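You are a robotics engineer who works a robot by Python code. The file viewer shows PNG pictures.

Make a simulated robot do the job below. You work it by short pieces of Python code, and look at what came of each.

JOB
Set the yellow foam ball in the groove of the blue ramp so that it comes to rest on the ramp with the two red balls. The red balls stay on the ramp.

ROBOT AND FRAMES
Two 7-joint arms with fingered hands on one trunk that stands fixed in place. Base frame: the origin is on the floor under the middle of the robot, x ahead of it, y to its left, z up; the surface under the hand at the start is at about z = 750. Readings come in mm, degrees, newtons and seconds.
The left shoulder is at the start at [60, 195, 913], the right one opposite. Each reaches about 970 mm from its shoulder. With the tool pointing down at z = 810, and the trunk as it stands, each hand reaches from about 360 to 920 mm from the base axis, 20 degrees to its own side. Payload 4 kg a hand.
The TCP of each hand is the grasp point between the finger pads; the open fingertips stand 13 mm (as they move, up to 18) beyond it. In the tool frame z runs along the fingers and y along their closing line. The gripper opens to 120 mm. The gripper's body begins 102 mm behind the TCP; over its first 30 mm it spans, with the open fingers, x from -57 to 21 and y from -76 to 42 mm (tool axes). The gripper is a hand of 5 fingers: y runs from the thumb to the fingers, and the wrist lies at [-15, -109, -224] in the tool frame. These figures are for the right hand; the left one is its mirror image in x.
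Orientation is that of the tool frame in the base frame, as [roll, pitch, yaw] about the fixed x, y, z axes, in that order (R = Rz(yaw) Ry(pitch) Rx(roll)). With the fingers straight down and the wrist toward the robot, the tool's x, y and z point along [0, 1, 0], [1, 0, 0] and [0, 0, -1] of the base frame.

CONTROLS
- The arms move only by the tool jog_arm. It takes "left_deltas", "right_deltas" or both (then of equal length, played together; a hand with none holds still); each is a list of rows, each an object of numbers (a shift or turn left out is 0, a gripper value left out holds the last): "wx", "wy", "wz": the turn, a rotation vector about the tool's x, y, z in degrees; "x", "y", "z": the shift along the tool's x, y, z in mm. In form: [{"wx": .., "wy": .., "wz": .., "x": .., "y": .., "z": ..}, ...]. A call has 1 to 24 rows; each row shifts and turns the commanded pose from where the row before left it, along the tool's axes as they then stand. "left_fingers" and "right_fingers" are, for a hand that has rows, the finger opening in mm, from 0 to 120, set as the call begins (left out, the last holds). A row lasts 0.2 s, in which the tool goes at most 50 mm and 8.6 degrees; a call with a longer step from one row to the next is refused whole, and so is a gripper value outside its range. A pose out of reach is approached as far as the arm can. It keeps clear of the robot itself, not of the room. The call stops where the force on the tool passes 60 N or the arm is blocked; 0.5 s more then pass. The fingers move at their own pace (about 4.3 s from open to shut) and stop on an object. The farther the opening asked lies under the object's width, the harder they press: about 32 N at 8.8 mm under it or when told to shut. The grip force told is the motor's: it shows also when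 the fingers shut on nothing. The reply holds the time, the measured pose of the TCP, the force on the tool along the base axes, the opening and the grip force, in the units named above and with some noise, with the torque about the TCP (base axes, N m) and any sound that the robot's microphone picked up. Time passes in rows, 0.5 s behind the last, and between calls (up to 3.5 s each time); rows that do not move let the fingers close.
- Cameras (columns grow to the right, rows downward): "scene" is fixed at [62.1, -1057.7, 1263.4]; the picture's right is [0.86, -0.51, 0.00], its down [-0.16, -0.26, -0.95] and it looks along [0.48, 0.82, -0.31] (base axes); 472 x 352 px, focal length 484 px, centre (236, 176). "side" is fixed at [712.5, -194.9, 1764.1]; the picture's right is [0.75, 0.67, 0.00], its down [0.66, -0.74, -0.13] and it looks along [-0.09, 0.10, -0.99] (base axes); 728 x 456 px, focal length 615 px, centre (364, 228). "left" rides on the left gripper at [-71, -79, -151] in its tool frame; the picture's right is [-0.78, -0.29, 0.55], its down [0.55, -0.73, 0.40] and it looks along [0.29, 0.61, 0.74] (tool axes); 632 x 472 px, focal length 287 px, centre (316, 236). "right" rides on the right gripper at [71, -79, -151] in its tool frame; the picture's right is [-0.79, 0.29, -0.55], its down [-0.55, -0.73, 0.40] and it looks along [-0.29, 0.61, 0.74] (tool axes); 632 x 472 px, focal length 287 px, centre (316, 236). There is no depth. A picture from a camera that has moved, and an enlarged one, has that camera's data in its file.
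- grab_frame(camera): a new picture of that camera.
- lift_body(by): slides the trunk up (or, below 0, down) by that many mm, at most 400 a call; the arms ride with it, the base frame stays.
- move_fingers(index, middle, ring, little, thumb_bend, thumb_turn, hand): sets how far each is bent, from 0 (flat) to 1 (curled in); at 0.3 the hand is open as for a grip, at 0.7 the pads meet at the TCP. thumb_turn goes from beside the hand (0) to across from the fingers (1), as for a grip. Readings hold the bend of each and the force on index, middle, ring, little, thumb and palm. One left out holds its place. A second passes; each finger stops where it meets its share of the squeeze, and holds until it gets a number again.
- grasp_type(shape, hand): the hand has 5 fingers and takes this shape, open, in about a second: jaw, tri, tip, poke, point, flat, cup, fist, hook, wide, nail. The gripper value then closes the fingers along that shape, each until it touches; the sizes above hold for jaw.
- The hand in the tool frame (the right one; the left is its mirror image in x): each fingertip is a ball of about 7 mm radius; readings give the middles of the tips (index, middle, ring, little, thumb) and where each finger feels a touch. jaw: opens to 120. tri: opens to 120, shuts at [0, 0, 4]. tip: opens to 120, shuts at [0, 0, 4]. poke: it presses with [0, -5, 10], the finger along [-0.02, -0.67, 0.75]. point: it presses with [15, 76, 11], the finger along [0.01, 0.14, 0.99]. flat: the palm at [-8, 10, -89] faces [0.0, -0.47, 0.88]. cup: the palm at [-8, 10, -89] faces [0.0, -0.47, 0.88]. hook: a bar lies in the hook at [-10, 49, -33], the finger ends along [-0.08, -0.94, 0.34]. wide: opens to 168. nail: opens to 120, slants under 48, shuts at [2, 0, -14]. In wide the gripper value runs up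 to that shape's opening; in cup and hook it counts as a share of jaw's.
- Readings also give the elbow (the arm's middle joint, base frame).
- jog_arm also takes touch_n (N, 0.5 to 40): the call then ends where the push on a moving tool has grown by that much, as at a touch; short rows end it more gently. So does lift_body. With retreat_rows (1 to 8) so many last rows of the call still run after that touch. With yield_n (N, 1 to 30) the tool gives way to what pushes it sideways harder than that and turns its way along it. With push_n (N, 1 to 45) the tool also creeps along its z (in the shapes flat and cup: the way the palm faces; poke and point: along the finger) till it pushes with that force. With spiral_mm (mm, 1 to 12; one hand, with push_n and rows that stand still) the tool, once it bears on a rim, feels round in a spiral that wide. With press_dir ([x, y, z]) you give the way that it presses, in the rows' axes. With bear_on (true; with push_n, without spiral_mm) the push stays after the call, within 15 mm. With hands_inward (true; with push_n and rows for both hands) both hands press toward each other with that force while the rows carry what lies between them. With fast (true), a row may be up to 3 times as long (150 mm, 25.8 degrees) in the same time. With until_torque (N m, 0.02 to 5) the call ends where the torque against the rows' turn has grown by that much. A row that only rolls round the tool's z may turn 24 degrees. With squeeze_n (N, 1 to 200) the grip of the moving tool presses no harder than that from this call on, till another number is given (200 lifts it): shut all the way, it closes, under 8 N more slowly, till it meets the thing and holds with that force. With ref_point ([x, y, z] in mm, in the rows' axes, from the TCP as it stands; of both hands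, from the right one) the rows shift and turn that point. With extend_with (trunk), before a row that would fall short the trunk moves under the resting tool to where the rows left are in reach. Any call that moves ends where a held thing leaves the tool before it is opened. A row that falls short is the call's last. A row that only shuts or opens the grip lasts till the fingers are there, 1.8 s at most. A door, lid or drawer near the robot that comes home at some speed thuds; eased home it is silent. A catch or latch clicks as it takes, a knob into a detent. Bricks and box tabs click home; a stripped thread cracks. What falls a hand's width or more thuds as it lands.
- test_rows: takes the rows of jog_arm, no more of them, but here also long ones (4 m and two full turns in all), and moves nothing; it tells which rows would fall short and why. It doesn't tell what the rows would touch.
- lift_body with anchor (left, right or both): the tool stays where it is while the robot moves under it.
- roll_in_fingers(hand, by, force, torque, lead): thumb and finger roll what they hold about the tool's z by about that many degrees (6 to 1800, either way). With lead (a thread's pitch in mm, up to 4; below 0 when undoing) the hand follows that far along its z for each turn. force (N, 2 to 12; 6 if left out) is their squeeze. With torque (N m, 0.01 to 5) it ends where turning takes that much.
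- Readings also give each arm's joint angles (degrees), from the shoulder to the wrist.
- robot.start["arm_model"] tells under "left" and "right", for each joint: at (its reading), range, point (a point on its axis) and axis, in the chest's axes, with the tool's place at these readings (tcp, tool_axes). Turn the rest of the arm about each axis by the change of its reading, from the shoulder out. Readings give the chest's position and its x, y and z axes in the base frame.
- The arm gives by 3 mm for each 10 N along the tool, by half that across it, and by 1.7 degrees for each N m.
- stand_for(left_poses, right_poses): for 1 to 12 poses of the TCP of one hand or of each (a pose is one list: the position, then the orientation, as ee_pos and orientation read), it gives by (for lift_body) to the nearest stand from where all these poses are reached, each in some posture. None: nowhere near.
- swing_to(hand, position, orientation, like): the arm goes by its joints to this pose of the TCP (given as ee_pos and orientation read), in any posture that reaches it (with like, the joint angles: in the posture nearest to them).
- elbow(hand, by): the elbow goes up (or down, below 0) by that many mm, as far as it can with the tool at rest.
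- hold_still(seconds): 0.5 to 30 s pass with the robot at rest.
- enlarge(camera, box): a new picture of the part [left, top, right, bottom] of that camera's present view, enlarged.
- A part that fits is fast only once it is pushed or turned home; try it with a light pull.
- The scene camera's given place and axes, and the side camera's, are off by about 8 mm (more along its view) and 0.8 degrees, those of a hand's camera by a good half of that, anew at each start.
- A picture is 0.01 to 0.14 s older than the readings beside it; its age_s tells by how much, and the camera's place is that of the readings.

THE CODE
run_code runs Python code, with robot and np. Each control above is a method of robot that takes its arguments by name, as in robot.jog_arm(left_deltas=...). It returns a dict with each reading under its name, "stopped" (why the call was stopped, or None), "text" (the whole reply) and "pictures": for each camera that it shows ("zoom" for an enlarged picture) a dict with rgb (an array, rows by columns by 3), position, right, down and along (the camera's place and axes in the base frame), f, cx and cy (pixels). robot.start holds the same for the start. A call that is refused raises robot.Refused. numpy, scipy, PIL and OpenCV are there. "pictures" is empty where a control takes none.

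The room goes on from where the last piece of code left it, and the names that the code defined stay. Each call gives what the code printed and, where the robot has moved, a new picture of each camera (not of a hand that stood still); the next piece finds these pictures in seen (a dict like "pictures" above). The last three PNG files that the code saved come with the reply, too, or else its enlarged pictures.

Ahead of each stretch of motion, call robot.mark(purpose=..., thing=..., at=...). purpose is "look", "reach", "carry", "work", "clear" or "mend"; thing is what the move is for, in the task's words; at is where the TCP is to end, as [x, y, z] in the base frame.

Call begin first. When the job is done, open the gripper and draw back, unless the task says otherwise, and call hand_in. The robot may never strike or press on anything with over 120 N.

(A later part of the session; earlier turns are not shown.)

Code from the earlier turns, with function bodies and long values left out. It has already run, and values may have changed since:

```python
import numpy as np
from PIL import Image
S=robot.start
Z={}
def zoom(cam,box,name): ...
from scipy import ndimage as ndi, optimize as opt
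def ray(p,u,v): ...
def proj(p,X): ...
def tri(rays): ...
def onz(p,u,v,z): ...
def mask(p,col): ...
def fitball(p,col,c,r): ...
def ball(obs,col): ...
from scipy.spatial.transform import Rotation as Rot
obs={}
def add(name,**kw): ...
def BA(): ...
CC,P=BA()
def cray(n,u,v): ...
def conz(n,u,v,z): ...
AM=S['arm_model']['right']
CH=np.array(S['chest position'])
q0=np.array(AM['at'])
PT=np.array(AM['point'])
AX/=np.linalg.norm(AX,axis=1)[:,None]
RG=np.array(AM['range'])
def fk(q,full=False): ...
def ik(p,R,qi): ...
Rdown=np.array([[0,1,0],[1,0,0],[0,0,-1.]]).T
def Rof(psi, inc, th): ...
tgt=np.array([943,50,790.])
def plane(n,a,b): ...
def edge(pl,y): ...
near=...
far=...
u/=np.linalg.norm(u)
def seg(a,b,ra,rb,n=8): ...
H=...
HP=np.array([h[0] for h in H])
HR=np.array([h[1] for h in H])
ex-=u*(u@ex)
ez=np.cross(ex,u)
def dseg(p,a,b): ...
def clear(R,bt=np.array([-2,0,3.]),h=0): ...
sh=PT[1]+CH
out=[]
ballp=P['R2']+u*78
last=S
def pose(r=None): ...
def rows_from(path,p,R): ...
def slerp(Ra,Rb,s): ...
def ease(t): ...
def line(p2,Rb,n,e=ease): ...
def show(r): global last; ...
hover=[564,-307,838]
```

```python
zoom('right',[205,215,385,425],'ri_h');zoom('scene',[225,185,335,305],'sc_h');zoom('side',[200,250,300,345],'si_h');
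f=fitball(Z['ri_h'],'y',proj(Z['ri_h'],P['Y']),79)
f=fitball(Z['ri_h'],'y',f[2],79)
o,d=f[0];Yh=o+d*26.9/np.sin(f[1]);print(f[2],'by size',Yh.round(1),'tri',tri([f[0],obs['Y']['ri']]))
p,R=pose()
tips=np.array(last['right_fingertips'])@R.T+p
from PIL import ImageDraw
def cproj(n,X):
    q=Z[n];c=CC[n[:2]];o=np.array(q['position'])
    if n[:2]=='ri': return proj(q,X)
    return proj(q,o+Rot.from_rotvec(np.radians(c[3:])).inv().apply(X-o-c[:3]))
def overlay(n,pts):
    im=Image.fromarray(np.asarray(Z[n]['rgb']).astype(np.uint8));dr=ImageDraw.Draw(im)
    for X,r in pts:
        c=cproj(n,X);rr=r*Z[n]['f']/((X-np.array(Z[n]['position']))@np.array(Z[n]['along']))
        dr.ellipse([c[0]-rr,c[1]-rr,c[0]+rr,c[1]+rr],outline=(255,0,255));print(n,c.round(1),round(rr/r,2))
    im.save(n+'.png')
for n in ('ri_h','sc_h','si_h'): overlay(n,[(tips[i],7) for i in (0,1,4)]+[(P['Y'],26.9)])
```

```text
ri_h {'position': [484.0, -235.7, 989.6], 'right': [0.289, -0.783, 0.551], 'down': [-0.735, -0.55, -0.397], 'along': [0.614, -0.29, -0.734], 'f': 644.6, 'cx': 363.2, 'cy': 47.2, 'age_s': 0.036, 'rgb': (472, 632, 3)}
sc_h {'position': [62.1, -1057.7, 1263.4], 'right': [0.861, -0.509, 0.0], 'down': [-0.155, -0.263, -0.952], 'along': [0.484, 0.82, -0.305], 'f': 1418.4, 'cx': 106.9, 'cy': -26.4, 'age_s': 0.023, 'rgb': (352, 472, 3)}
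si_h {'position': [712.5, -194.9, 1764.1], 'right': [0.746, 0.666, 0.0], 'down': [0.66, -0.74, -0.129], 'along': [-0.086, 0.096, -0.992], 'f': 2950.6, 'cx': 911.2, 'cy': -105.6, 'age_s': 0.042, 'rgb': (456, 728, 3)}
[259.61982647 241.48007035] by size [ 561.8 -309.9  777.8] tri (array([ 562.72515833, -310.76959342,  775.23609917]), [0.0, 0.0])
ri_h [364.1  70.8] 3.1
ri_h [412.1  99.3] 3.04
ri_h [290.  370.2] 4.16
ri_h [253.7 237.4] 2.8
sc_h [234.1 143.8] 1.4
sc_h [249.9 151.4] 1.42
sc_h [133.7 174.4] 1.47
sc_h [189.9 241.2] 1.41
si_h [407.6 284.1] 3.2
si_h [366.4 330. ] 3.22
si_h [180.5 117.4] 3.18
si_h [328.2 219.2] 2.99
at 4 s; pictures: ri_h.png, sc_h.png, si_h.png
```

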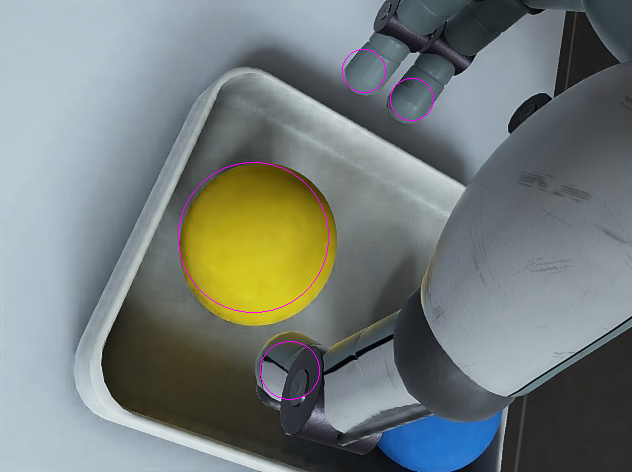

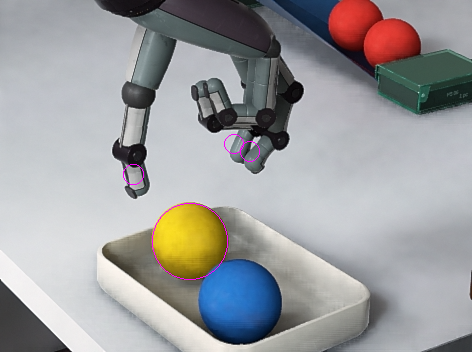

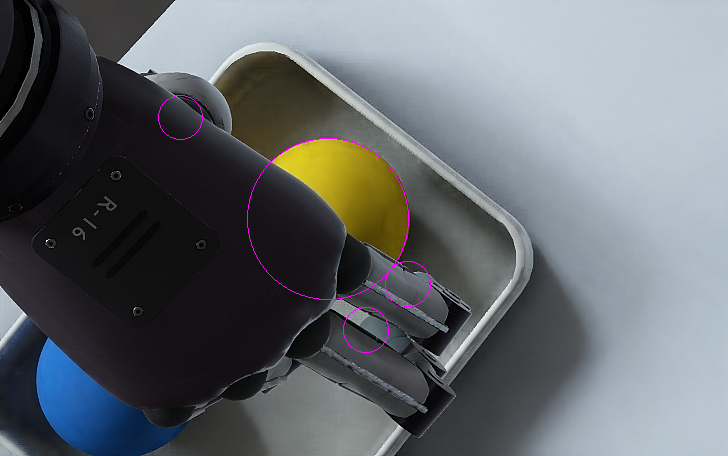

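```python
robot.mark(purpose='reach',thing='yellow foam ball',at=[562.5,-309.7,780.5])
show(robot.jog_arm(right_deltas=line([562.5,-309.7,780.5],Rdown,6)))
p,R=pose()
if np.linalg.norm(p-[562.5,-309.7,780.5])<4 and max(last['right_finger forces'])<1:
    show(robot.jog_arm(right_deltas=[{}]*5,right_fingers=0,squeeze_n=6))
```

```text
time_s: 6.0
right_ee_pos: [561.6, -308.4, 779.9]
right_orientation: [-180.0, -0.2, 90.0]
right_force: [0.5, 0.3, -0.7]
right_moment: [0.03, -0.02, -0.03]
right_gripper_width: 73.6
right_grip_force: 0.0
right_shape: tri
right_bend: [0.45, 0.46, 0.95, 0.96, 0.46, 0.99]
right_finger forces: [0.0, 0.0, 0.0, 0.0, 0.0, 0.0]
right_fingertips: [[9.1, 43.8, 5.1], [-9.8, 44.1, 3.5], [-24.9, -10.1, -66.0], [-36.3, -10.3, -72.6], [-0.3, -45.3, 3.8]]
right_joint angles: [11.0, 10.3, -5.0, 130.3, -108.6, 5.1, 84.5]
right_elbow: [154.6, -331.7, 1225.6]
right joints allow a turn about the tool's z of: [200.0, -320.0]
trunk travel left (down, up): [-335.0, 255.0]
chest position: [1.3, -0.3, 913.3]
chest axes: [[1.0, 0.0, -0.0019], [0.0, 1.0, 0.0007], [0.0019, -0.0007, 1.0]]
stopped None
time_s: 10.5
right_ee_pos: [561.8, -308.4, 780.3]
right_orientation: [179.9, -0.2, 90.1]
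right_force: [0.9, -0.1, 0.1]
right_mean force: [-0.03, 0.03, 0.23]
right_moment: [0.0, 0.01, -0.01]
right_gripper_width: 8.3
right_grip_force: 6.3
right_shape: tri
right_bend: [0.7, 0.71, 1.0, 1.0, 0.6, 1.0]
right_finger forces: [0.0, 0.0, 0.1, 0.1, 0.0, 0.1]
right_fingertips: [[9.4, 2.3, 6.1], [-7.3, 2.8, 6.0], [-23.8, -6.0, -77.7], [-36.9, -7.3, -83.4], [-0.5, -28.6, 4.3]]
right_joint angles: [11.0, 10.3, -5.0, 130.2, -108.5, 5.1, 84.4]
right_elbow: [154.6, -331.7, 1225.6]
right joints allow a turn about the tool's z of: [200.0, -320.0]
trunk travel left (down, up): [-335.0, 255.0]
chest position: [1.3, -0.3, 913.3]
chest axes: [[1.0, 0.0, -0.0019], [0.0, 1.0, 0.0006], [0.0019, -0.0006, 1.0]]
stopped None
at 10 s; pictures: scene, right, side
```

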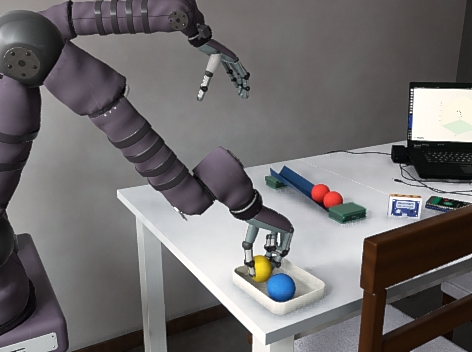

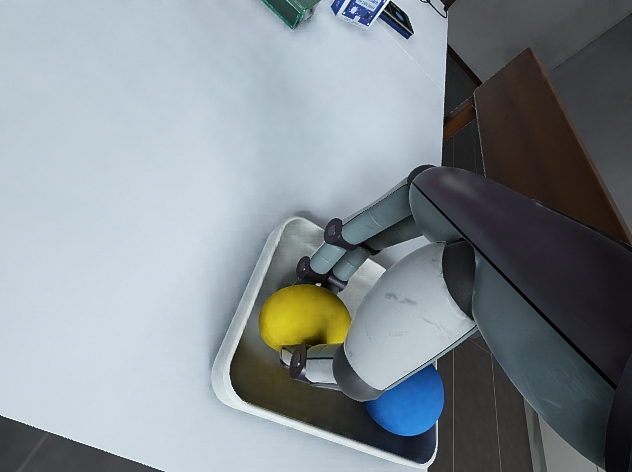

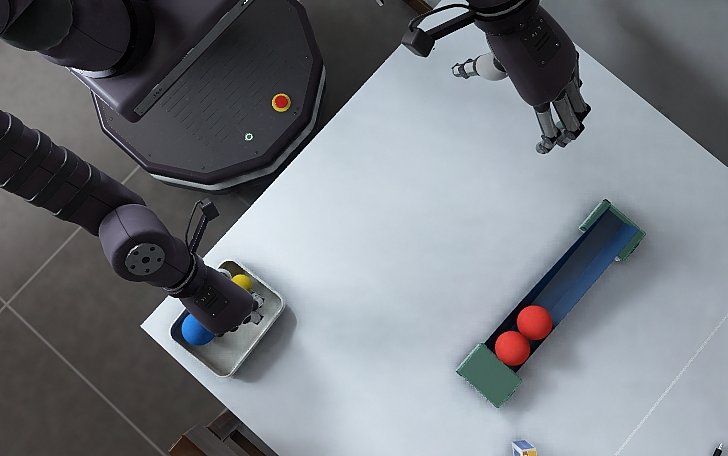

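```python
zoom('right',[240,245,385,400],'ri_g');zoom('scene',[230,225,310,305],'sc_g');zoom('side',[205,255,290,340],'si_g');
```

```text
ri_g {'position': [484.7, -237.0, 930.7], 'right': [0.291, -0.787, 0.545], 'down': [-0.734, -0.548, -0.4], 'along': [0.613, -0.284, -0.737], 'f': 873.3, 'cx': 326.7, 'cy': -27.4, 'age_s': 0.029, 'rgb': (472, 632, 3)}
sc_g {'position': [62.1, -1057.7, 1263.4], 'right': [0.861, -0.509, 0.0], 'down': [-0.155, -0.263, -0.952], 'along': [0.484, 0.82, -0.305], 'f': 2127.6, 'cx': 86.4, 'cy': -215.6, 'age_s': 0.049, 'rgb': (352, 472, 3)}
si_g {'position': [712.5, -194.9, 1764.1], 'right': [0.746, 0.666, 0.0], 'down': [0.66, -0.74, -0.129], 'along': [-0.086, 0.096, -0.992], 'f': 3297.8, 'cx': 989.0, 'cy': -144.8, 'age_s': 0.035, 'rgb': (456, 728, 3)}
at 10 s; pictures: ri_g.png, sc_g.png, si_g.png
```

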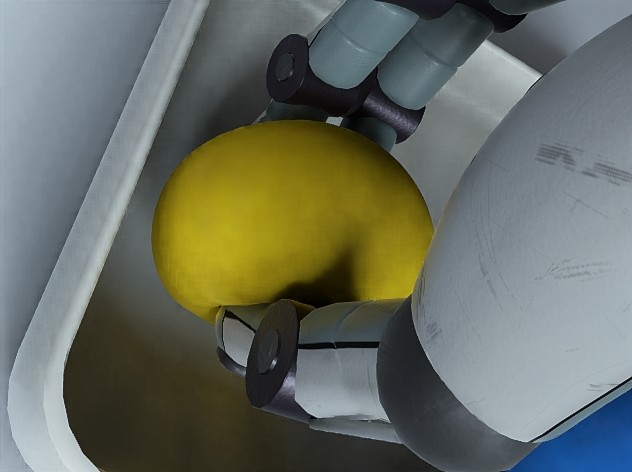

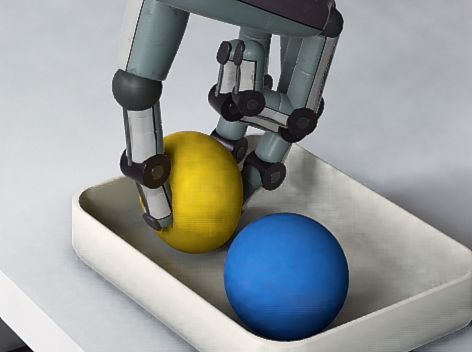

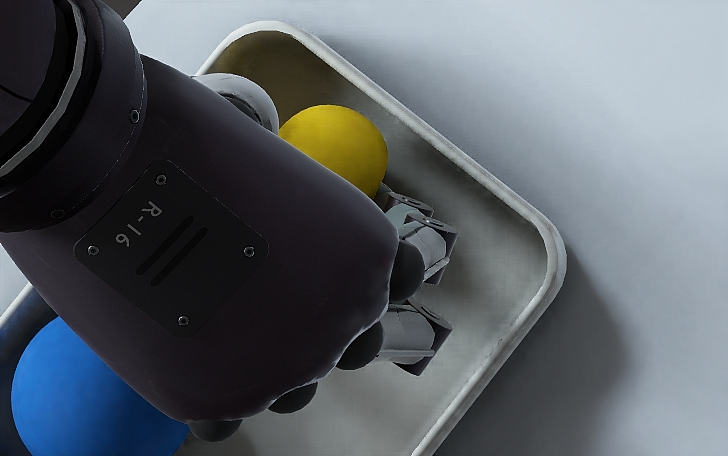

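```python
robot.mark(purpose='carry',thing='yellow foam ball',at=[565,-307,835])
show(robot.jog_arm(right_deltas=[{}]*3+line([565,-307,835],Rdown,5),right_fingers=34))
zoom('right',[235,235,385,400],'ri_g');zoom('scene',[225,195,315,285],'sc_g');
```

```text
time_s: 13.3
right_ee_pos: [565.2, -305.4, 835.2]
right_orientation: [-180.0, 0.2, 89.9]
right_force: [1.0, 0.4, 0.1]
right_moment: [0.01, 0.02, 0.0]
right_gripper_width: 35.0
right_grip_force: 5.3
right_shape: tri
right_bend: [0.56, 0.57, 0.97, 0.98, 0.59, 1.0]
right_finger forces: [0.0, 0.0, 0.0, 0.0, 0.0, 0.1]
right_fingertips: [[8.2, 27.4, 4.9], [-9.0, 27.5, 5.4], [-24.0, -9.5, -69.4], [-37.1, -10.5, -76.7], [0.0, -23.5, 4.1]]
right_joint angles: [6.6, 5.8, 1.9, 126.0, -58.4, 15.6, 41.1]
right_elbow: [130.4, -321.4, 1237.4]
right joints allow a turn about the tool's z of: [0.0, 0.0]
trunk travel left (down, up): [-335.0, 255.0]
chest position: [1.3, -0.2, 913.3]
chest axes: [[1.0, 0.0, -0.0018], [0.0, 1.0, 0.0006], [0.0018, -0.0006, 1.0]]
stopped None
ri_g {'position': [487.6, -233.6, 984.5], 'right': [0.289, -0.784, 0.549], 'down': [-0.735, -0.549, -0.397], 'along': [0.613, -0.289, -0.735], 'f': 820.4, 'cx': 333.2, 'cy': 2.9, 'age_s': 0.037, 'rgb': (472, 632, 3)}
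sc_g {'position': [62.1, -1057.7, 1263.4], 'right': [0.861, -0.509, 0.0], 'down': [-0.155, -0.263, -0.952], 'along': [0.484, 0.82, -0.305], 'f': 1891.2, 'cx': 103.0, 'cy': -74.3, 'age_s': 0.024, 'rgb': (352, 472, 3)}
at 13 s; pictures: scene, right, side, ri_g.png, sc_g.png
```

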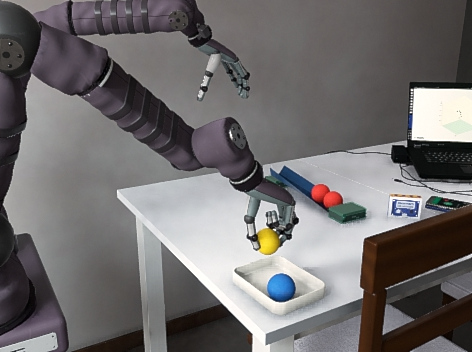

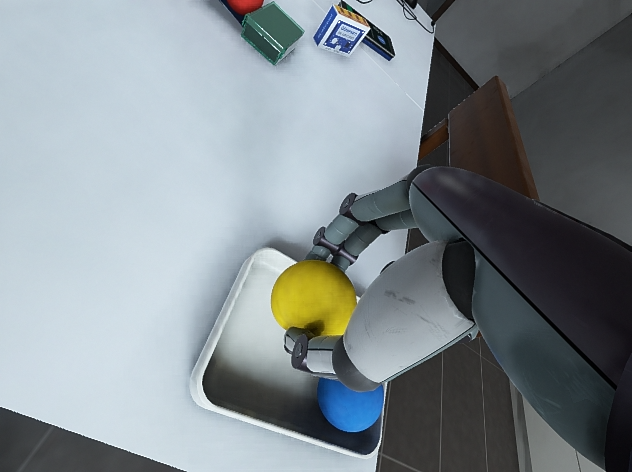

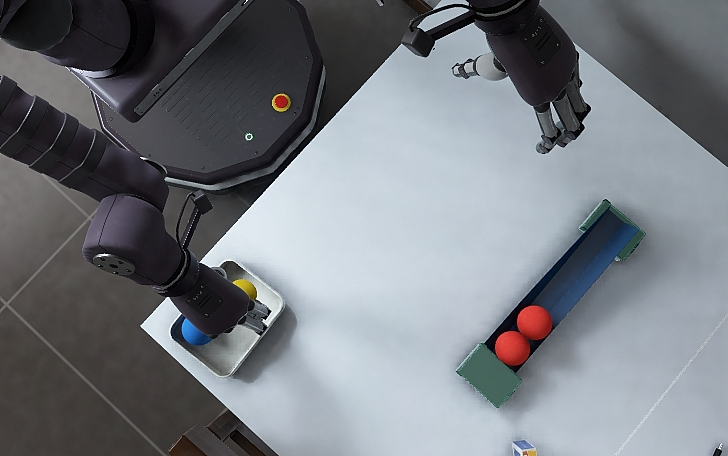

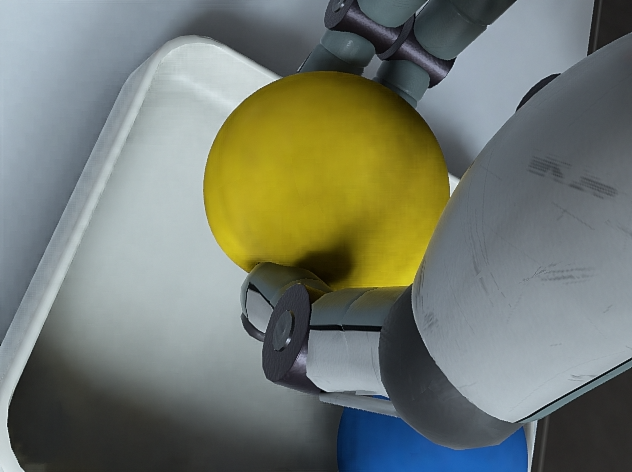

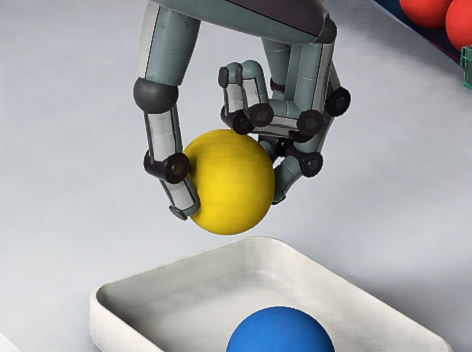

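```python
p,R=pose()
f=fitball(Z['ri_g'],'y',(327,190),122);f=fitball(Z['ri_g'],'y',f[2],122)
o,d=f[0];Yh=o+d*26.9/np.sin(f[1]);print('ball in tool',R.T@(Yh-p))
g=fitball(Z['sc_g'],'y',(222,182),53);o2,d2=cray('sc_g',*g[2]);off=np.array([562,-310,777.8])-P['Y']
X,e=tri([f[0],(o2+off,d2)]);print(R.T@(X-p),e,off)
Rp=Rof(74,6,52)
goal=np.array([936,46,842.])
def bez(c,t):
    c=[np.array(q,float) for q in c]
    while len(c)>1:c=[a+(b-a)*t for a,b in zip(c,c[1:])]
    return c[0]
n=22
ctrl=[p,p+[60,60,60],goal+[-90,-60,50],goal]
path=[(bez(ctrl,ease(t)),slerp(R,Rp,ease(t))) for t in np.arange(1,n+1)/n]
rows=rows_from(path,p,R)
print(max(np.linalg.norm([r['x'],r['y'],r['z']]) for r in rows),max(np.linalg.norm([r['wx'],r['wy'],r['wz']]) for r in rows))
q=np.array(last['right_joint angles'])
for a,b in path[1::2]:
    q,e=ik(a,b,q);print(a.round(0),q.round(0),round(e,1),(a+b@[71,-79,-151]).round(0))
t=robot.test_rows(right_deltas=rows_from(path+[(np.array([942,47,794.]),Rp)],p,R));print(t['text'])
t=robot.test_rows(right_deltas=rows_from(path+[(np.array([947,52,794.]),Rp)],p,R));print(t['text'])
```

```text
ball in tool [-3.91591845  5.61261957  6.94182257]
[-1.66255212  3.29028113  1.90733697] [0.3, 0.3] [-2.27816435 -0.74087797  5.95493365]
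42.36065136004886 5.854538442263713
[ 570. -301.  839.] [  6.   6.   2. 126. -60.  15.  42.] 0.0 [ 487. -229.  988.]
[ 584. -286.  849.] [  4.   7.   1. 125. -68.  14.  45.] 0.0 [ 490. -214.  991.]
[ 612. -257.  862.] [  2.   9.   1. 124. -82.  12.  53.] 0.0 [ 502. -188.  992.]
[ 655. -214.  873.] [   2.   14.    4.  119. -100.   11.   63.] 0.0 [ 525. -151.  988.]
[ 709. -159.  879.] [   2.   23.    8.  111. -113.   13.   66.] 0.0 [ 562. -107.  977.]
[ 770. -100.  879.] [  -1.   33.   10.  100. -119.   13.   62.] 0.0 [607. -63. 959.]
[827. -45. 874.] [  -5.   44.    8.   86. -122.   10.   56.] 0.0 [654. -27. 936.]
[875.  -2. 865.] [ -10.   54.    4.   72. -123.    3.   50.] 0.0 [697.  -3. 913.]
[910.  27. 854.] [ -13.   62.   -2.   59. -123.   -5.   47.] 0.0 [730.   8. 891.]
[930.  42. 845.] [ -14.   69.   -7.   49. -124.  -11.   46.] 0.0 [750.  11. 876.]
[936.  46. 842.] [ -15.   71.   -9.   44. -124.  -13.   46.] 0.0 [757.  12. 871.]
every row is in reach
right fingertips at the last pose, as now bent (base frame): [[947.0, 74.0, 787.0], [958.0, 69.0, 801.0], [898.0, 43.0, 855.0], [900.0, 41.0, 870.0], [939.0, 26.0, 789.0]]
every row is in reach
right fingertips at the last pose, as now bent (base frame): [[952.0, 79.0, 787.0], [963.0, 74.0, 801.0], [903.0, 48.0, 855.0], [905.0, 46.0, 870.0], [944.0, 31.0, 789.0]]
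at 13 s; pictures: scene, side
```

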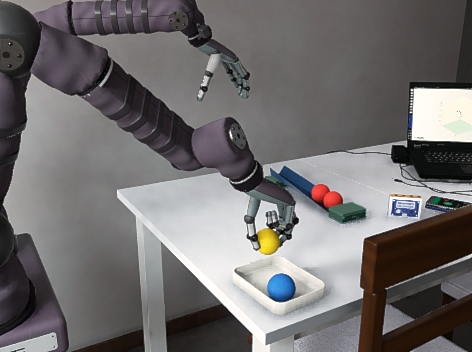

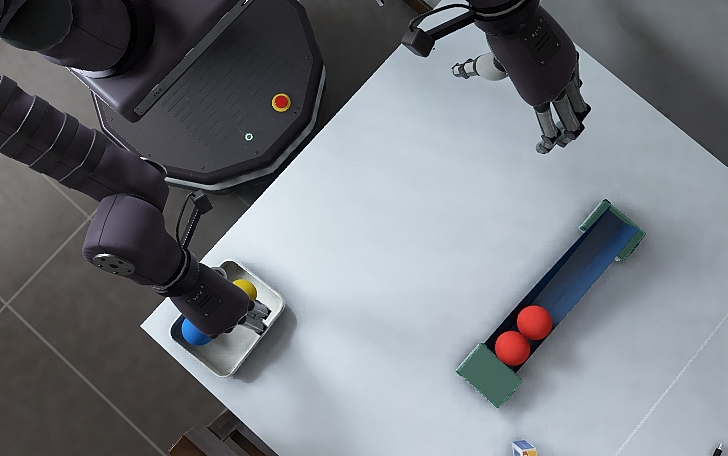

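```python
robot.mark(purpose='carry',thing='yellow foam ball',at=goal.tolist())
show(robot.jog_arm(right_deltas=rows))
zoom('scene',[250,140,375,235],'sc_p');zoom('side',[470,205,650,385],'si_p');zoom('right',[170,170,450,472],'ri_p');zoom('left',[300,100,500,280],'le_p');
```

```text
time_s: 19.0
right_ee_pos: [935.6, 45.0, 842.6]
right_orientation: [170.4, 51.7, 156.7]
right_force: [-0.3, -0.4, 0.1]
right_moment: [0.02, 0.03, 0.02]
right_gripper_width: 34.2
right_grip_force: 1.1
right_shape: tri
right_bend: [0.56, 0.56, 0.96, 0.97, 0.61, 1.0]
right_finger forces: [0.0, 0.0, 0.0, 0.1, 0.1, 0.0]
right_fingertips: [[8.5, 26.7, 5.1], [-7.7, 26.7, 4.8], [-24.3, -10.1, -68.3], [-37.3, -10.1, -75.7], [-0.5, -24.0, 3.5]]
right_joint angles: [-13.1, 70.2, -4.9, 45.5, -128.8, -12.2, 47.6]
right_elbow: [395.3, -152.3, 1021.1]
right joints allow a turn about the tool's z of: [0.0, -10.0]
trunk travel left (down, up): [-335.0, 255.0]
chest position: [1.6, 0.8, 914.5]
chest axes: [[1.0, 0.0, -0.0028], [0.0, 1.0, -0.0002], [0.0028, 0.0002, 1.0]]
stopped None
sc_p {'position': [62.1, -1057.7, 1263.4], 'right': [0.861, -0.509, 0.0], 'down': [-0.155, -0.263, -0.952], 'along': [0.484, 0.82, -0.305], 'f': 1791.7, 'cx': -47.5, 'cy': 133.4, 'age_s': 0.041, 'rgb': (352, 472, 3)}
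si_p {'position': [712.5, -194.9, 1764.1], 'right': [0.746, 0.666, 0.0], 'down': [0.66, -0.74, -0.129], 'along': [-0.086, 0.096, -0.992], 'f': 1557.3, 'cx': -132.5, 'cy': 58.3, 'age_s': 0.027, 'rgb': (456, 728, 3)}
ri_p {'position': [757.5, 10.7, 869.8], 'right': [0.101, 0.168, 0.981], 'down': [0.425, -0.898, 0.11], 'along': [0.899, 0.406, -0.162], 'f': 448.2, 'cx': 325.4, 'cy': 103.2, 'age_s': 0.021, 'rgb': (472, 632, 3)}
le_p {'position': [605.2, 21.9, 1219.9], 'right': [-0.293, -0.786, -0.545], 'down': [-0.735, 0.55, -0.397], 'along': [0.612, 0.284, -0.738], 'f': 752.0, 'cx': 95.7, 'cy': 356.6, 'age_s': 0.019, 'rgb': (472, 632, 3)}
at 19 s; pictures: scene, right, side, si_p.png, ri_p.png, le_p.png
```

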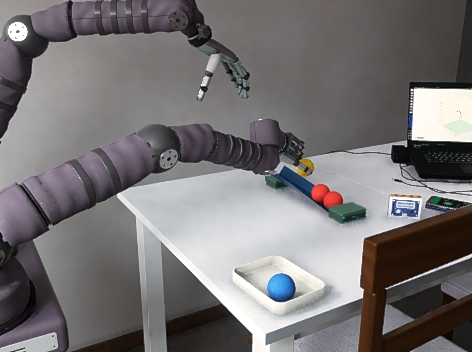

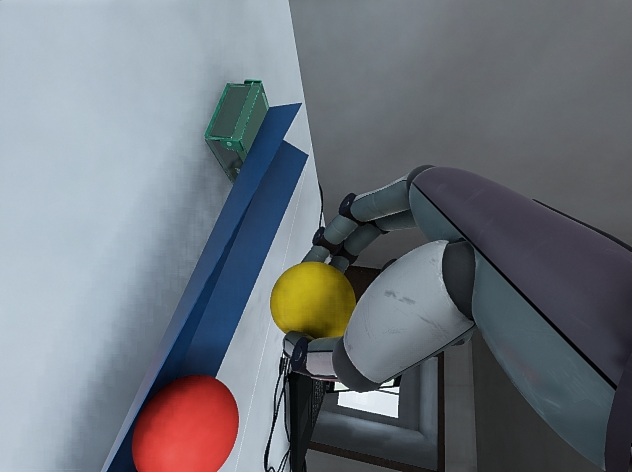

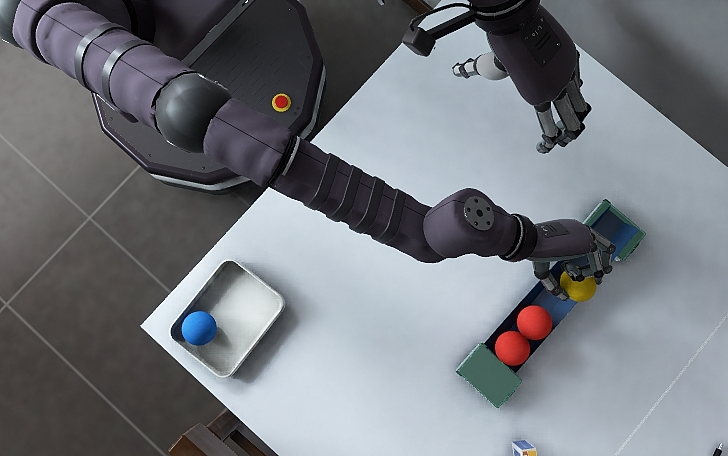

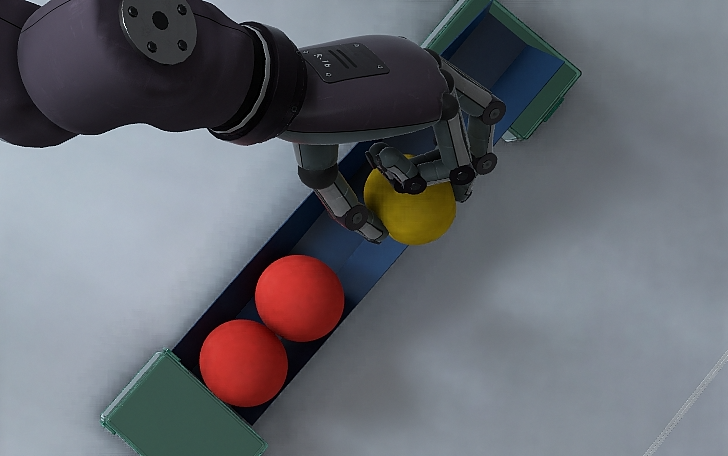

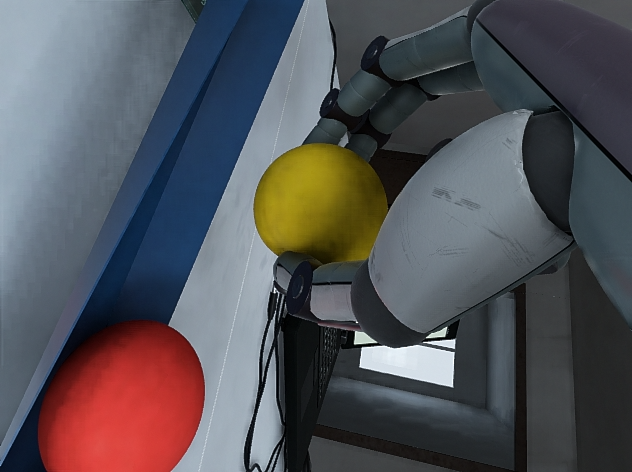

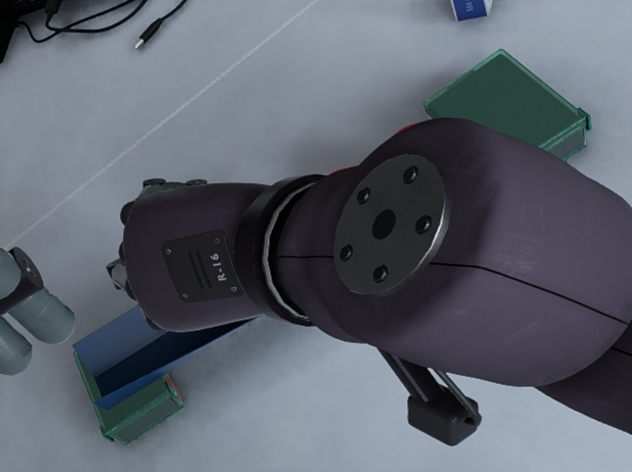

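```python
p,R=pose()
gy=fitball(Z['si_p'],'y',(410,199),46);gr=fitball(Z['si_p'],'r',(300,298),44)
hy=fitball(Z['ri_p'],'y',(320,208),66);hr=fitball(Z['ri_p'],'r',(121,410),88)
Z['ri_f']=seen['right']
# red ball in the hand camera, by size
o,d=hr[0];print('R2 by size',(o+d*26.9/np.sin(hr[1])).round(1),hr[2])
def sray(n,u,v):
    o,d=cray(n,u,v);return o+off,d
Xy,e=tri([sray('si_p',*gy[2]),hy[0]]);print('Y',Xy.round(1),e,'tool',(R.T@(Xy-p)).round(1))
Xr,e=tri([sray('si_p',*gr[2]),hr[0]]);print('R2',Xr.round(1),e,(P['R2']+off).round(1))
TN,e=tri([sray('si_top',347,72),ray(Z['ri_f'],301.5,102.5)]);print('TN',TN.round(1),e,(P['TN']+off).round(1))
TF,e=tri([sray('si_top',521,222),ray(Z['ri_f'],308.5,154.5)]);print('TF',TF.round(1),e,(P['TF']+off).round(1))
seat=Xr+u*78;print('seat',seat.round(1),'delta',(seat-Xy).round(1),'tcp',(p+seat-Xy).round(1))
def pl2(n,a,b):
    fn=sray if n[:2]!='ri' else (lambda n,u,v:ray(Z[n],u,v))
    o,d1=fn(n,*a);_,d2=fn(n,*b);nn=np.cross(d1,d2);nn/=np.linalg.norm(nn);return nn,nn@o
ne=[pl2('si_ramp',(499,39),(256,306)),pl2('ri_f',(301.5,102.5),(107,471))]
fa=[pl2('si_ramp',(555,86),(317,364)),pl2('ri_f',(308.5,154.5),(216,378))]
for y in (0,50,100):print(edge(ne,y)[0].round(1),edge(fa,y)[0].round(1))
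for nm,a,b in [('IP',(357,217),(303,288)),('MCP',(318,175),(385,305)),('tip',(378,236),(288,268))]:
    X,e=tri([sray('si_p',*a),ray(Z['ri_p'],*b)]);print(nm,(X+seat-Xy).round(1),e,(R.T@(X-p)).round(1))
for nm,x in [('thumb open',[0,-40,3]),('IP open',[0,-44,-22]),('IP disc',[9,-44,-22]),('index open',[9,40,5]),('DIP',[9,50,-12]),('PIP',[10,58,-40]),('mid',[-10,40,5])]:print(nm,(p+seat-Xy+R@x).round(1))
Image.open('sc_p.png').save('sc_p2.png')
```

```text
R2 by size [941.6 -33.1 785.5] [127.28793517 404.10681092]
Y [941.6  47.7 842.1] [0.9, 0.9] tool [-2.4  4.2  4.5]
R2 [941.1 -32.  786.1] [1.0, 1.0] [941.9 -30.8 784.9]
TN [908.6 188.6 812.7] [0.6, 0.6] [908.5 189.5 810.9]
TF [967.9 189.1 810.4] [0.2, 0.2] [968.1 190.2 808.4]
seat [940.   45.5 794.8] delta [ -1.6  -2.2 -47.3] tcp [934.   42.8 795.3]
[907.7   0.  778. ] [972.4   0.  781.1]
[907.6  50.  787.5] [971.  50. 789.]
[907.5 100.  796.9] [969.5 100.  796.8]
IP [921.6  14.9 797.3] [2.2, 2.2] [ -1.4 -29.8  -6.5]
MCP [883.   12.9 824.9] [1.7, 1.7] [ -1.5 -39.3 -53.1]
tip [941.   19.3 786.4] [0.1, 0.1] [ -2.8 -21.5  14.4]
thumb open [925.5   4.  789.3]
IP open [905.    4.  804.2]
IP disc [899.9   6.2 797.1]
index open [943.5  82.5 789.3]
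DIP [933.   94.7 800.7]
PIP [912.9 106.9 817.9]
mid [954.3  77.9 804.2]
at 19 s; pictures: sc_p2.png
```

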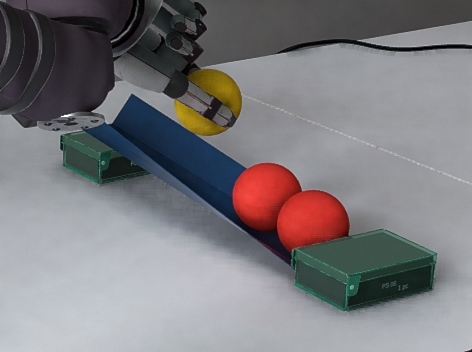

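```python
seat_tcp=[934.2,44,795]
robot.mark(purpose='carry',thing='yellow foam ball',at=seat_tcp)
show(robot.jog_arm(right_deltas=line(seat_tcp,Rp,8),touch_n=3))
zoom('scene',[250,140,375,235],'sc_p');zoom('side',[470,205,650,385],'si_p');zoom('right',[200,170,480,472],'ri_p');
```

```text
time_s: 21.6
right_ee_pos: [934.6, 44.1, 795.8]
right_orientation: [170.6, 51.7, 156.4]
right_force: [-1.1, 0.4, 0.4]
right_moment: [-0.01, 0.02, 0.0]
right_gripper_width: 34.2
right_grip_force: 0.6
right_shape: tri
right_bend: [0.56, 0.56, 0.96, 0.97, 0.61, 1.0]
right_finger forces: [0.0, 0.1, 0.0, 0.1, 0.0, 0.0]
right_fingertips: [[8.5, 26.7, 5.1], [-7.7, 26.7, 4.8], [-24.3, -10.1, -68.3], [-37.3, -10.1, -75.7], [-0.5, -24.0, 3.5]]
right_joint angles: [-7.5, 73.2, 7.7, 48.1, -130.9, -5.1, 38.4]
right_elbow: [404.0, -170.6, 993.1]
right joints allow a turn about the tool's z of: [0.0, 0.0]
trunk travel left (down, up): [-335.0, 255.0]
chest position: [1.6, 0.8, 914.5]
chest axes: [[1.0, 0.0, -0.0029], [0.0, 1.0, -0.0002], [0.0029, 0.0002, 1.0]]
stopped None
sc_p {'position': [62.1, -1057.7, 1263.4], 'right': [0.861, -0.509, 0.0], 'down': [-0.155, -0.263, -0.952], 'along': [0.484, 0.82, -0.305], 'f': 1791.7, 'cx': -47.5, 'cy': 133.4, 'age_s': 0.027, 'rgb': (352, 472, 3)}
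si_p {'position': [712.5, -194.9, 1764.1], 'right': [0.746, 0.666, 0.0], 'down': [0.66, -0.74, -0.129], 'along': [-0.086, 0.096, -0.992], 'f': 1557.3, 'cx': -132.5, 'cy': 58.3, 'age_s': 0.047, 'rgb': (456, 728, 3)}
ri_p {'position': [756.3, 11.6, 823.6], 'right': [0.103, 0.169, 0.98], 'down': [0.416, -0.902, 0.112], 'along': [0.903, 0.397, -0.164], 'f': 448.2, 'cx': 278.5, 'cy': 103.2, 'age_s': 0.041, 'rgb': (472, 632, 3)}
at 22 s; pictures: scene, right, side, sc_p.png, si_p.png, ri_p.png
```

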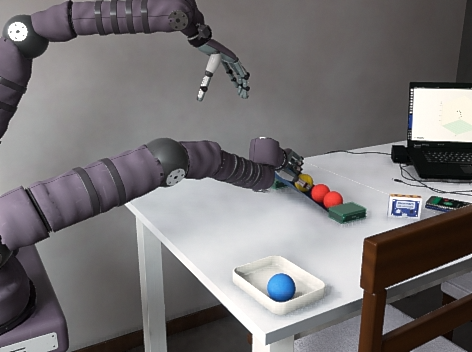

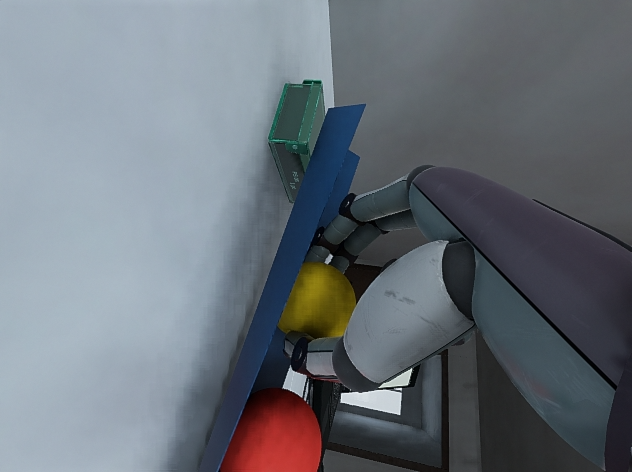

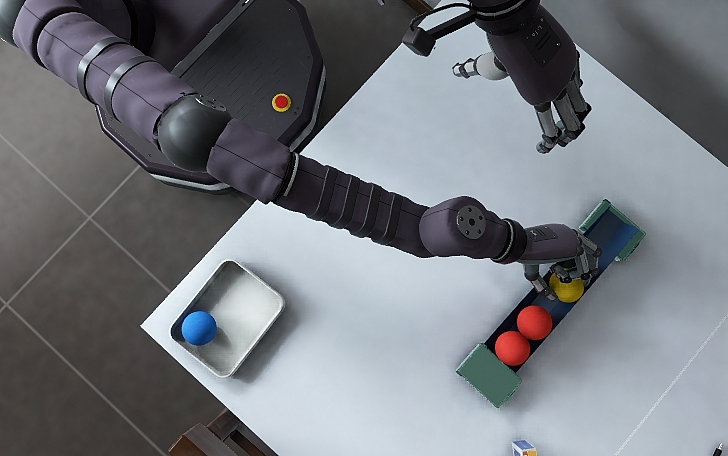

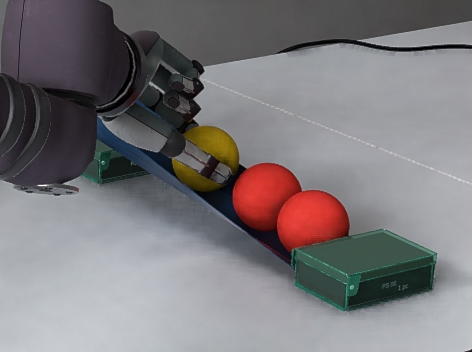

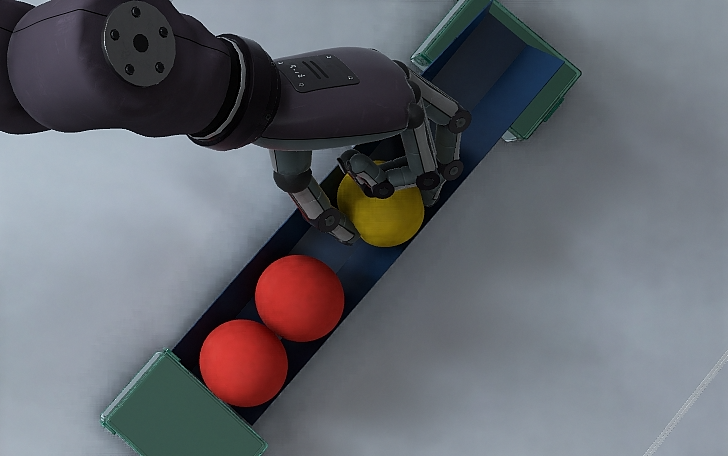

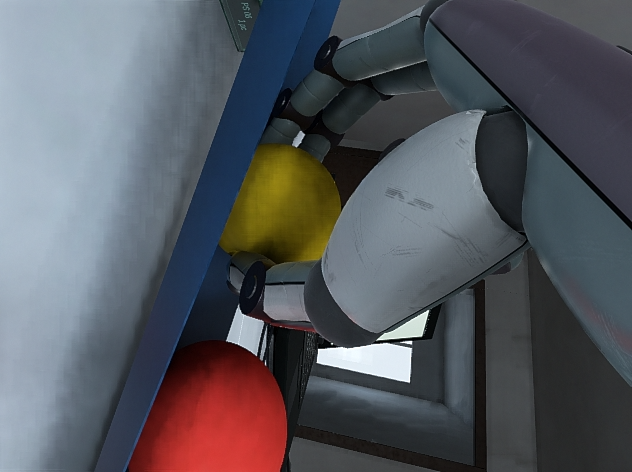

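```python
robot.mark(purpose='clear',thing='yellow foam ball',at=seat_tcp)
show(robot.jog_arm(right_deltas=[{}],right_fingers=63))
zoom('scene',[250,140,375,235],'sc_p');zoom('side',[470,205,650,385],'si_p');zoom('right',[200,170,480,472],'ri_p');
```

```text
time_s: 22.5
right_ee_pos: [934.5, 44.3, 795.8]
right_orientation: [170.2, 51.5, 156.2]
right_force: [0.4, 0.0, 0.2]
right_mean force: [-0.09, 0.14, 0.19]
right_moment: [0.01, -0.01, 0.02]
right_gripper_width: 63.8
right_grip_force: 0.0
right_shape: tri
right_bend: [0.49, 0.49, 0.95, 0.96, 0.48, 1.0]
right_finger forces: [0.1, 0.1, 0.0, 0.1, 0.0, 0.1]
right_fingertips: [[9.2, 38.7, 4.5], [-8.4, 38.8, 5.2], [-23.9, -10.4, -66.2], [-36.3, -11.5, -72.6], [0.2, -39.7, 3.9]]
right_joint angles: [-7.5, 73.2, 7.7, 48.1, -130.9, -5.2, 38.4]
right_elbow: [404.0, -170.6, 993.1]
right joints allow a turn about the tool's z of: [0.0, 0.0]
trunk travel left (down, up): [-335.0, 255.0]
chest position: [1.6, 0.8, 914.5]
chest axes: [[1.0, 0.0, -0.0029], [0.0, 1.0, -0.0002], [0.0029, 0.0002, 1.0]]
stopped None
sc_p {'position': [62.1, -1057.7, 1263.4], 'right': [0.861, -0.509, 0.0], 'down': [-0.155, -0.263, -0.952], 'along': [0.484, 0.82, -0.305], 'f': 1791.7, 'cx': -47.5, 'cy': 133.4, 'age_s': 0.042, 'rgb': (352, 472, 3)}
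si_p {'position': [712.5, -194.9, 1764.1], 'right': [0.746, 0.666, 0.0], 'down': [0.66, -0.74, -0.129], 'along': [-0.086, 0.096, -0.992], 'f': 1557.3, 'cx': -132.5, 'cy': 58.3, 'age_s': 0.028, 'rgb': (456, 728, 3)}
ri_p {'position': [756.3, 11.7, 823.6], 'right': [0.103, 0.169, 0.98], 'down': [0.417, -0.902, 0.112], 'along': [0.903, 0.397, -0.164], 'f': 448.2, 'cx': 278.5, 'cy': 103.2, 'age_s': 0.021, 'rgb': (472, 632, 3)}
at 23 s; pictures: scene, right, side, sc_p.png, si_p.png, ri_p.png
```

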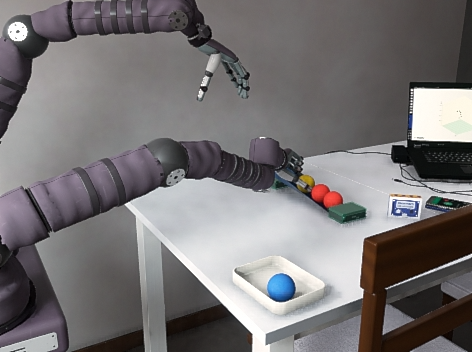

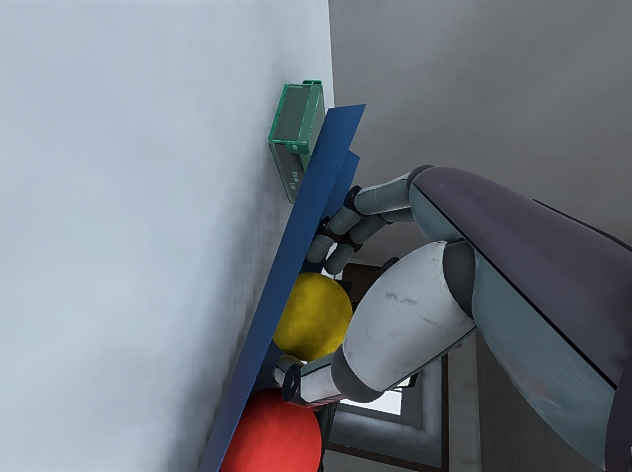

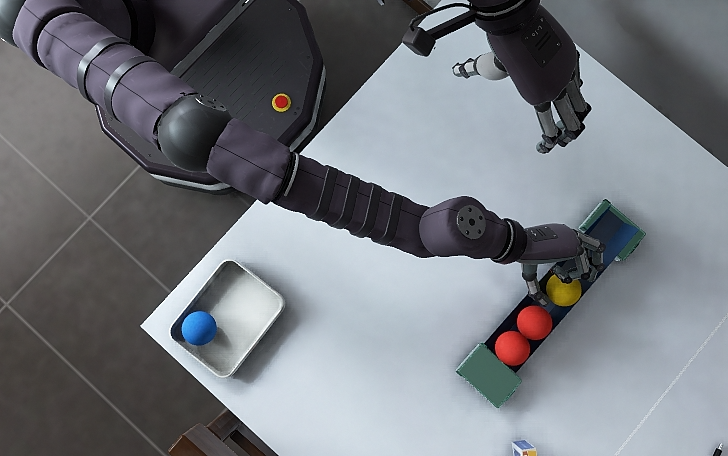

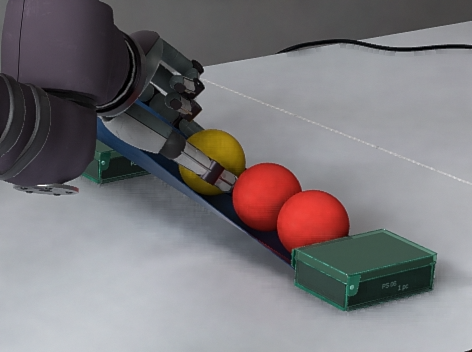

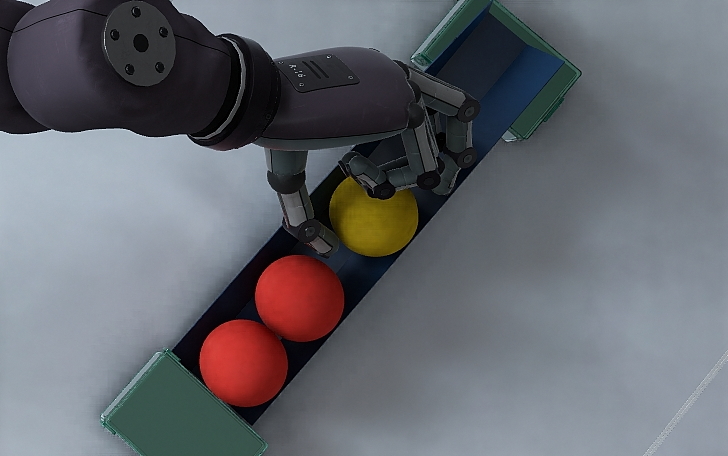

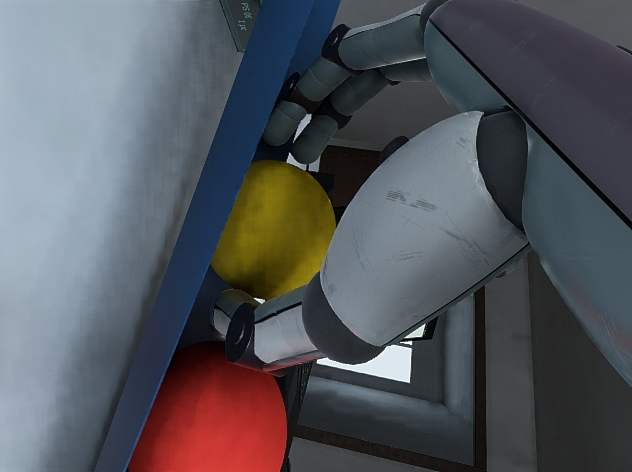

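```python
p,R=pose()
end=np.array([830,0,900.])
ctrl=[p,p+[-18,0,48],p+[-50,0,90],end]
n=13
rows=rows_from([(bez(ctrl,ease(t)),R) for t in np.arange(1,n+1)/n],p,R)
robot.mark(purpose='clear',thing='yellow foam ball',at=end.tolist())
show(robot.jog_arm(right_deltas=rows))
zoom('scene',[255,150,385,240],'sc_e');zoom('side',[440,185,670,420],'si_e');
```

```text
time_s: 25.6
right_ee_pos: [830.5, 0.7, 897.6]
right_orientation: [170.2, 51.5, 156.2]
right_force: [-0.2, 0.5, 0.5]
right_moment: [0.0, -0.02, 0.02]
right_gripper_width: 63.5
right_grip_force: 0.0
right_shape: tri
right_bend: [0.49, 0.49, 0.95, 0.96, 0.48, 1.0]
right_finger forces: [0.0, 0.0, 0.0, 0.0, 0.0, 0.1]
right_fingertips: [[9.2, 38.7, 4.5], [-8.4, 38.8, 5.2], [-23.9, -10.4, -66.2], [-36.3, -11.5, -72.6], [0.2, -39.7, 3.9]]
right_joint angles: [6.1, 47.0, 26.7, 86.2, -140.1, 8.2, 39.8]
right_elbow: [341.7, -279.8, 1111.9]
right joints allow a turn about the tool's z of: [30.0, -80.0]
trunk travel left (down, up): [-335.0, 255.0]
chest position: [1.3, 0.5, 914.5]
chest axes: [[1.0, 0.0, -0.0025], [0.0, 1.0, 0.0001], [0.0025, -0.0001, 1.0]]
stopped None
sc_e {'position': [62.1, -1057.7, 1263.4], 'right': [0.861, -0.509, 0.0], 'down': [-0.155, -0.263, -0.952], 'along': [0.484, 0.82, -0.305], 'f': 1755.7, 'cx': -69.0, 'cy': 107.0, 'age_s': 0.04, 'rgb': (352, 472, 3)}
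si_e {'position': [712.5, -194.9, 1764.1], 'right': [0.746, 0.666, 0.0], 'down': [0.66, -0.74, -0.129], 'along': [-0.086, 0.096, -0.992], 'f': 1192.8, 'cx': 21.7, 'cy': 83.4, 'age_s': 0.026, 'rgb': (456, 728, 3)}
at 26 s; pictures: scene, right, side, sc_e.png, si_e.png
```

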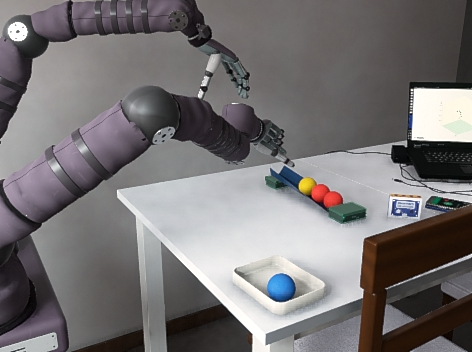

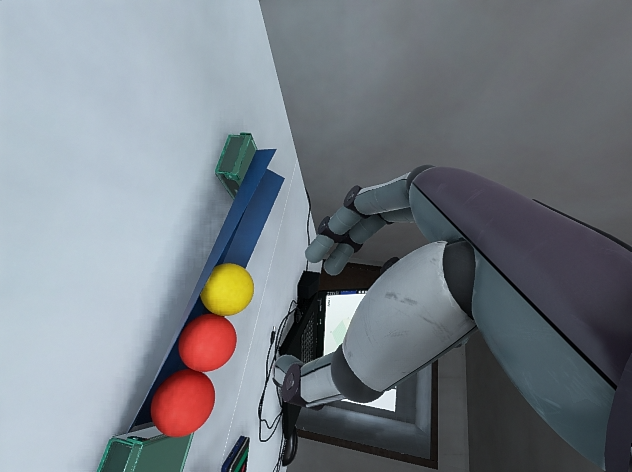

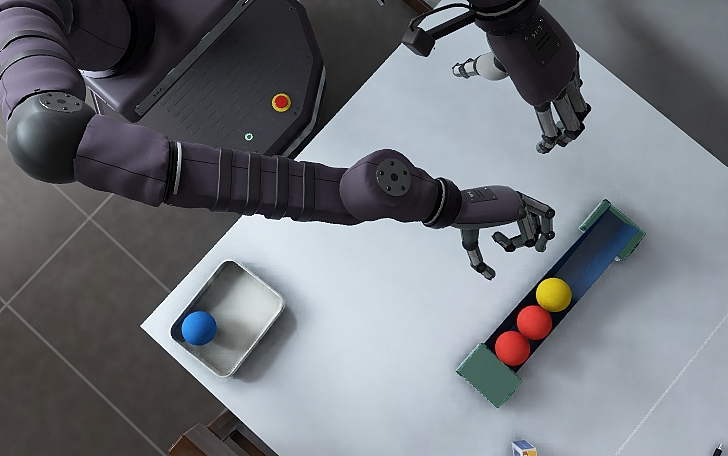

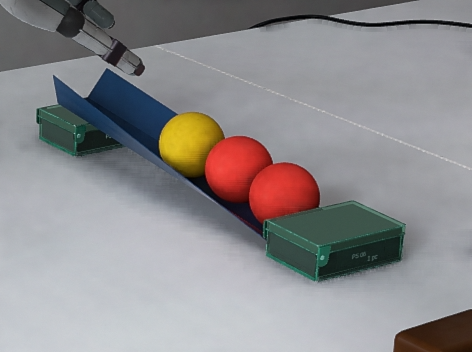

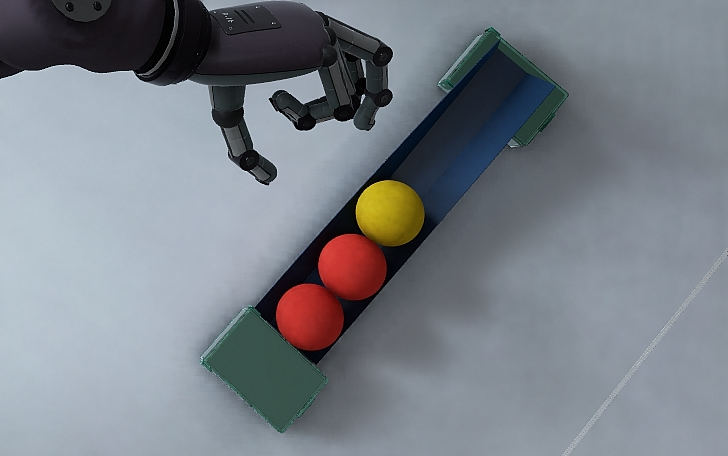

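```python
robot.hold_still(seconds=1.0)
zoom('side',[440,185,670,420],'si_e2')
for n in ('si_e','si_e2'):
    print(n,[fitball(Z[n],c,x,34)[2].round(1).tolist() for c,x in (('y',(390,213)),('r',(353,267)),('r',(310,317)))])
```

```text
si_e2 {'position': [712.5, -194.9, 1764.1], 'right': [0.746, 0.666, 0.0], 'down': [0.66, -0.74, -0.129], 'along': [-0.086, 0.096, -0.992], 'f': 1192.8, 'cx': 21.7, 'cy': 83.4, 'age_s': 0.023, 'rgb': (456, 728, 3)}
si_e [[389.6, 213.1], [351.8, 266.9], [309.5, 316.7]]
si_e2 [[389.6, 213.1], [351.8, 266.9], [309.5, 316.7]]
at 27 s; pictures: scene, side, si_e2.png
```

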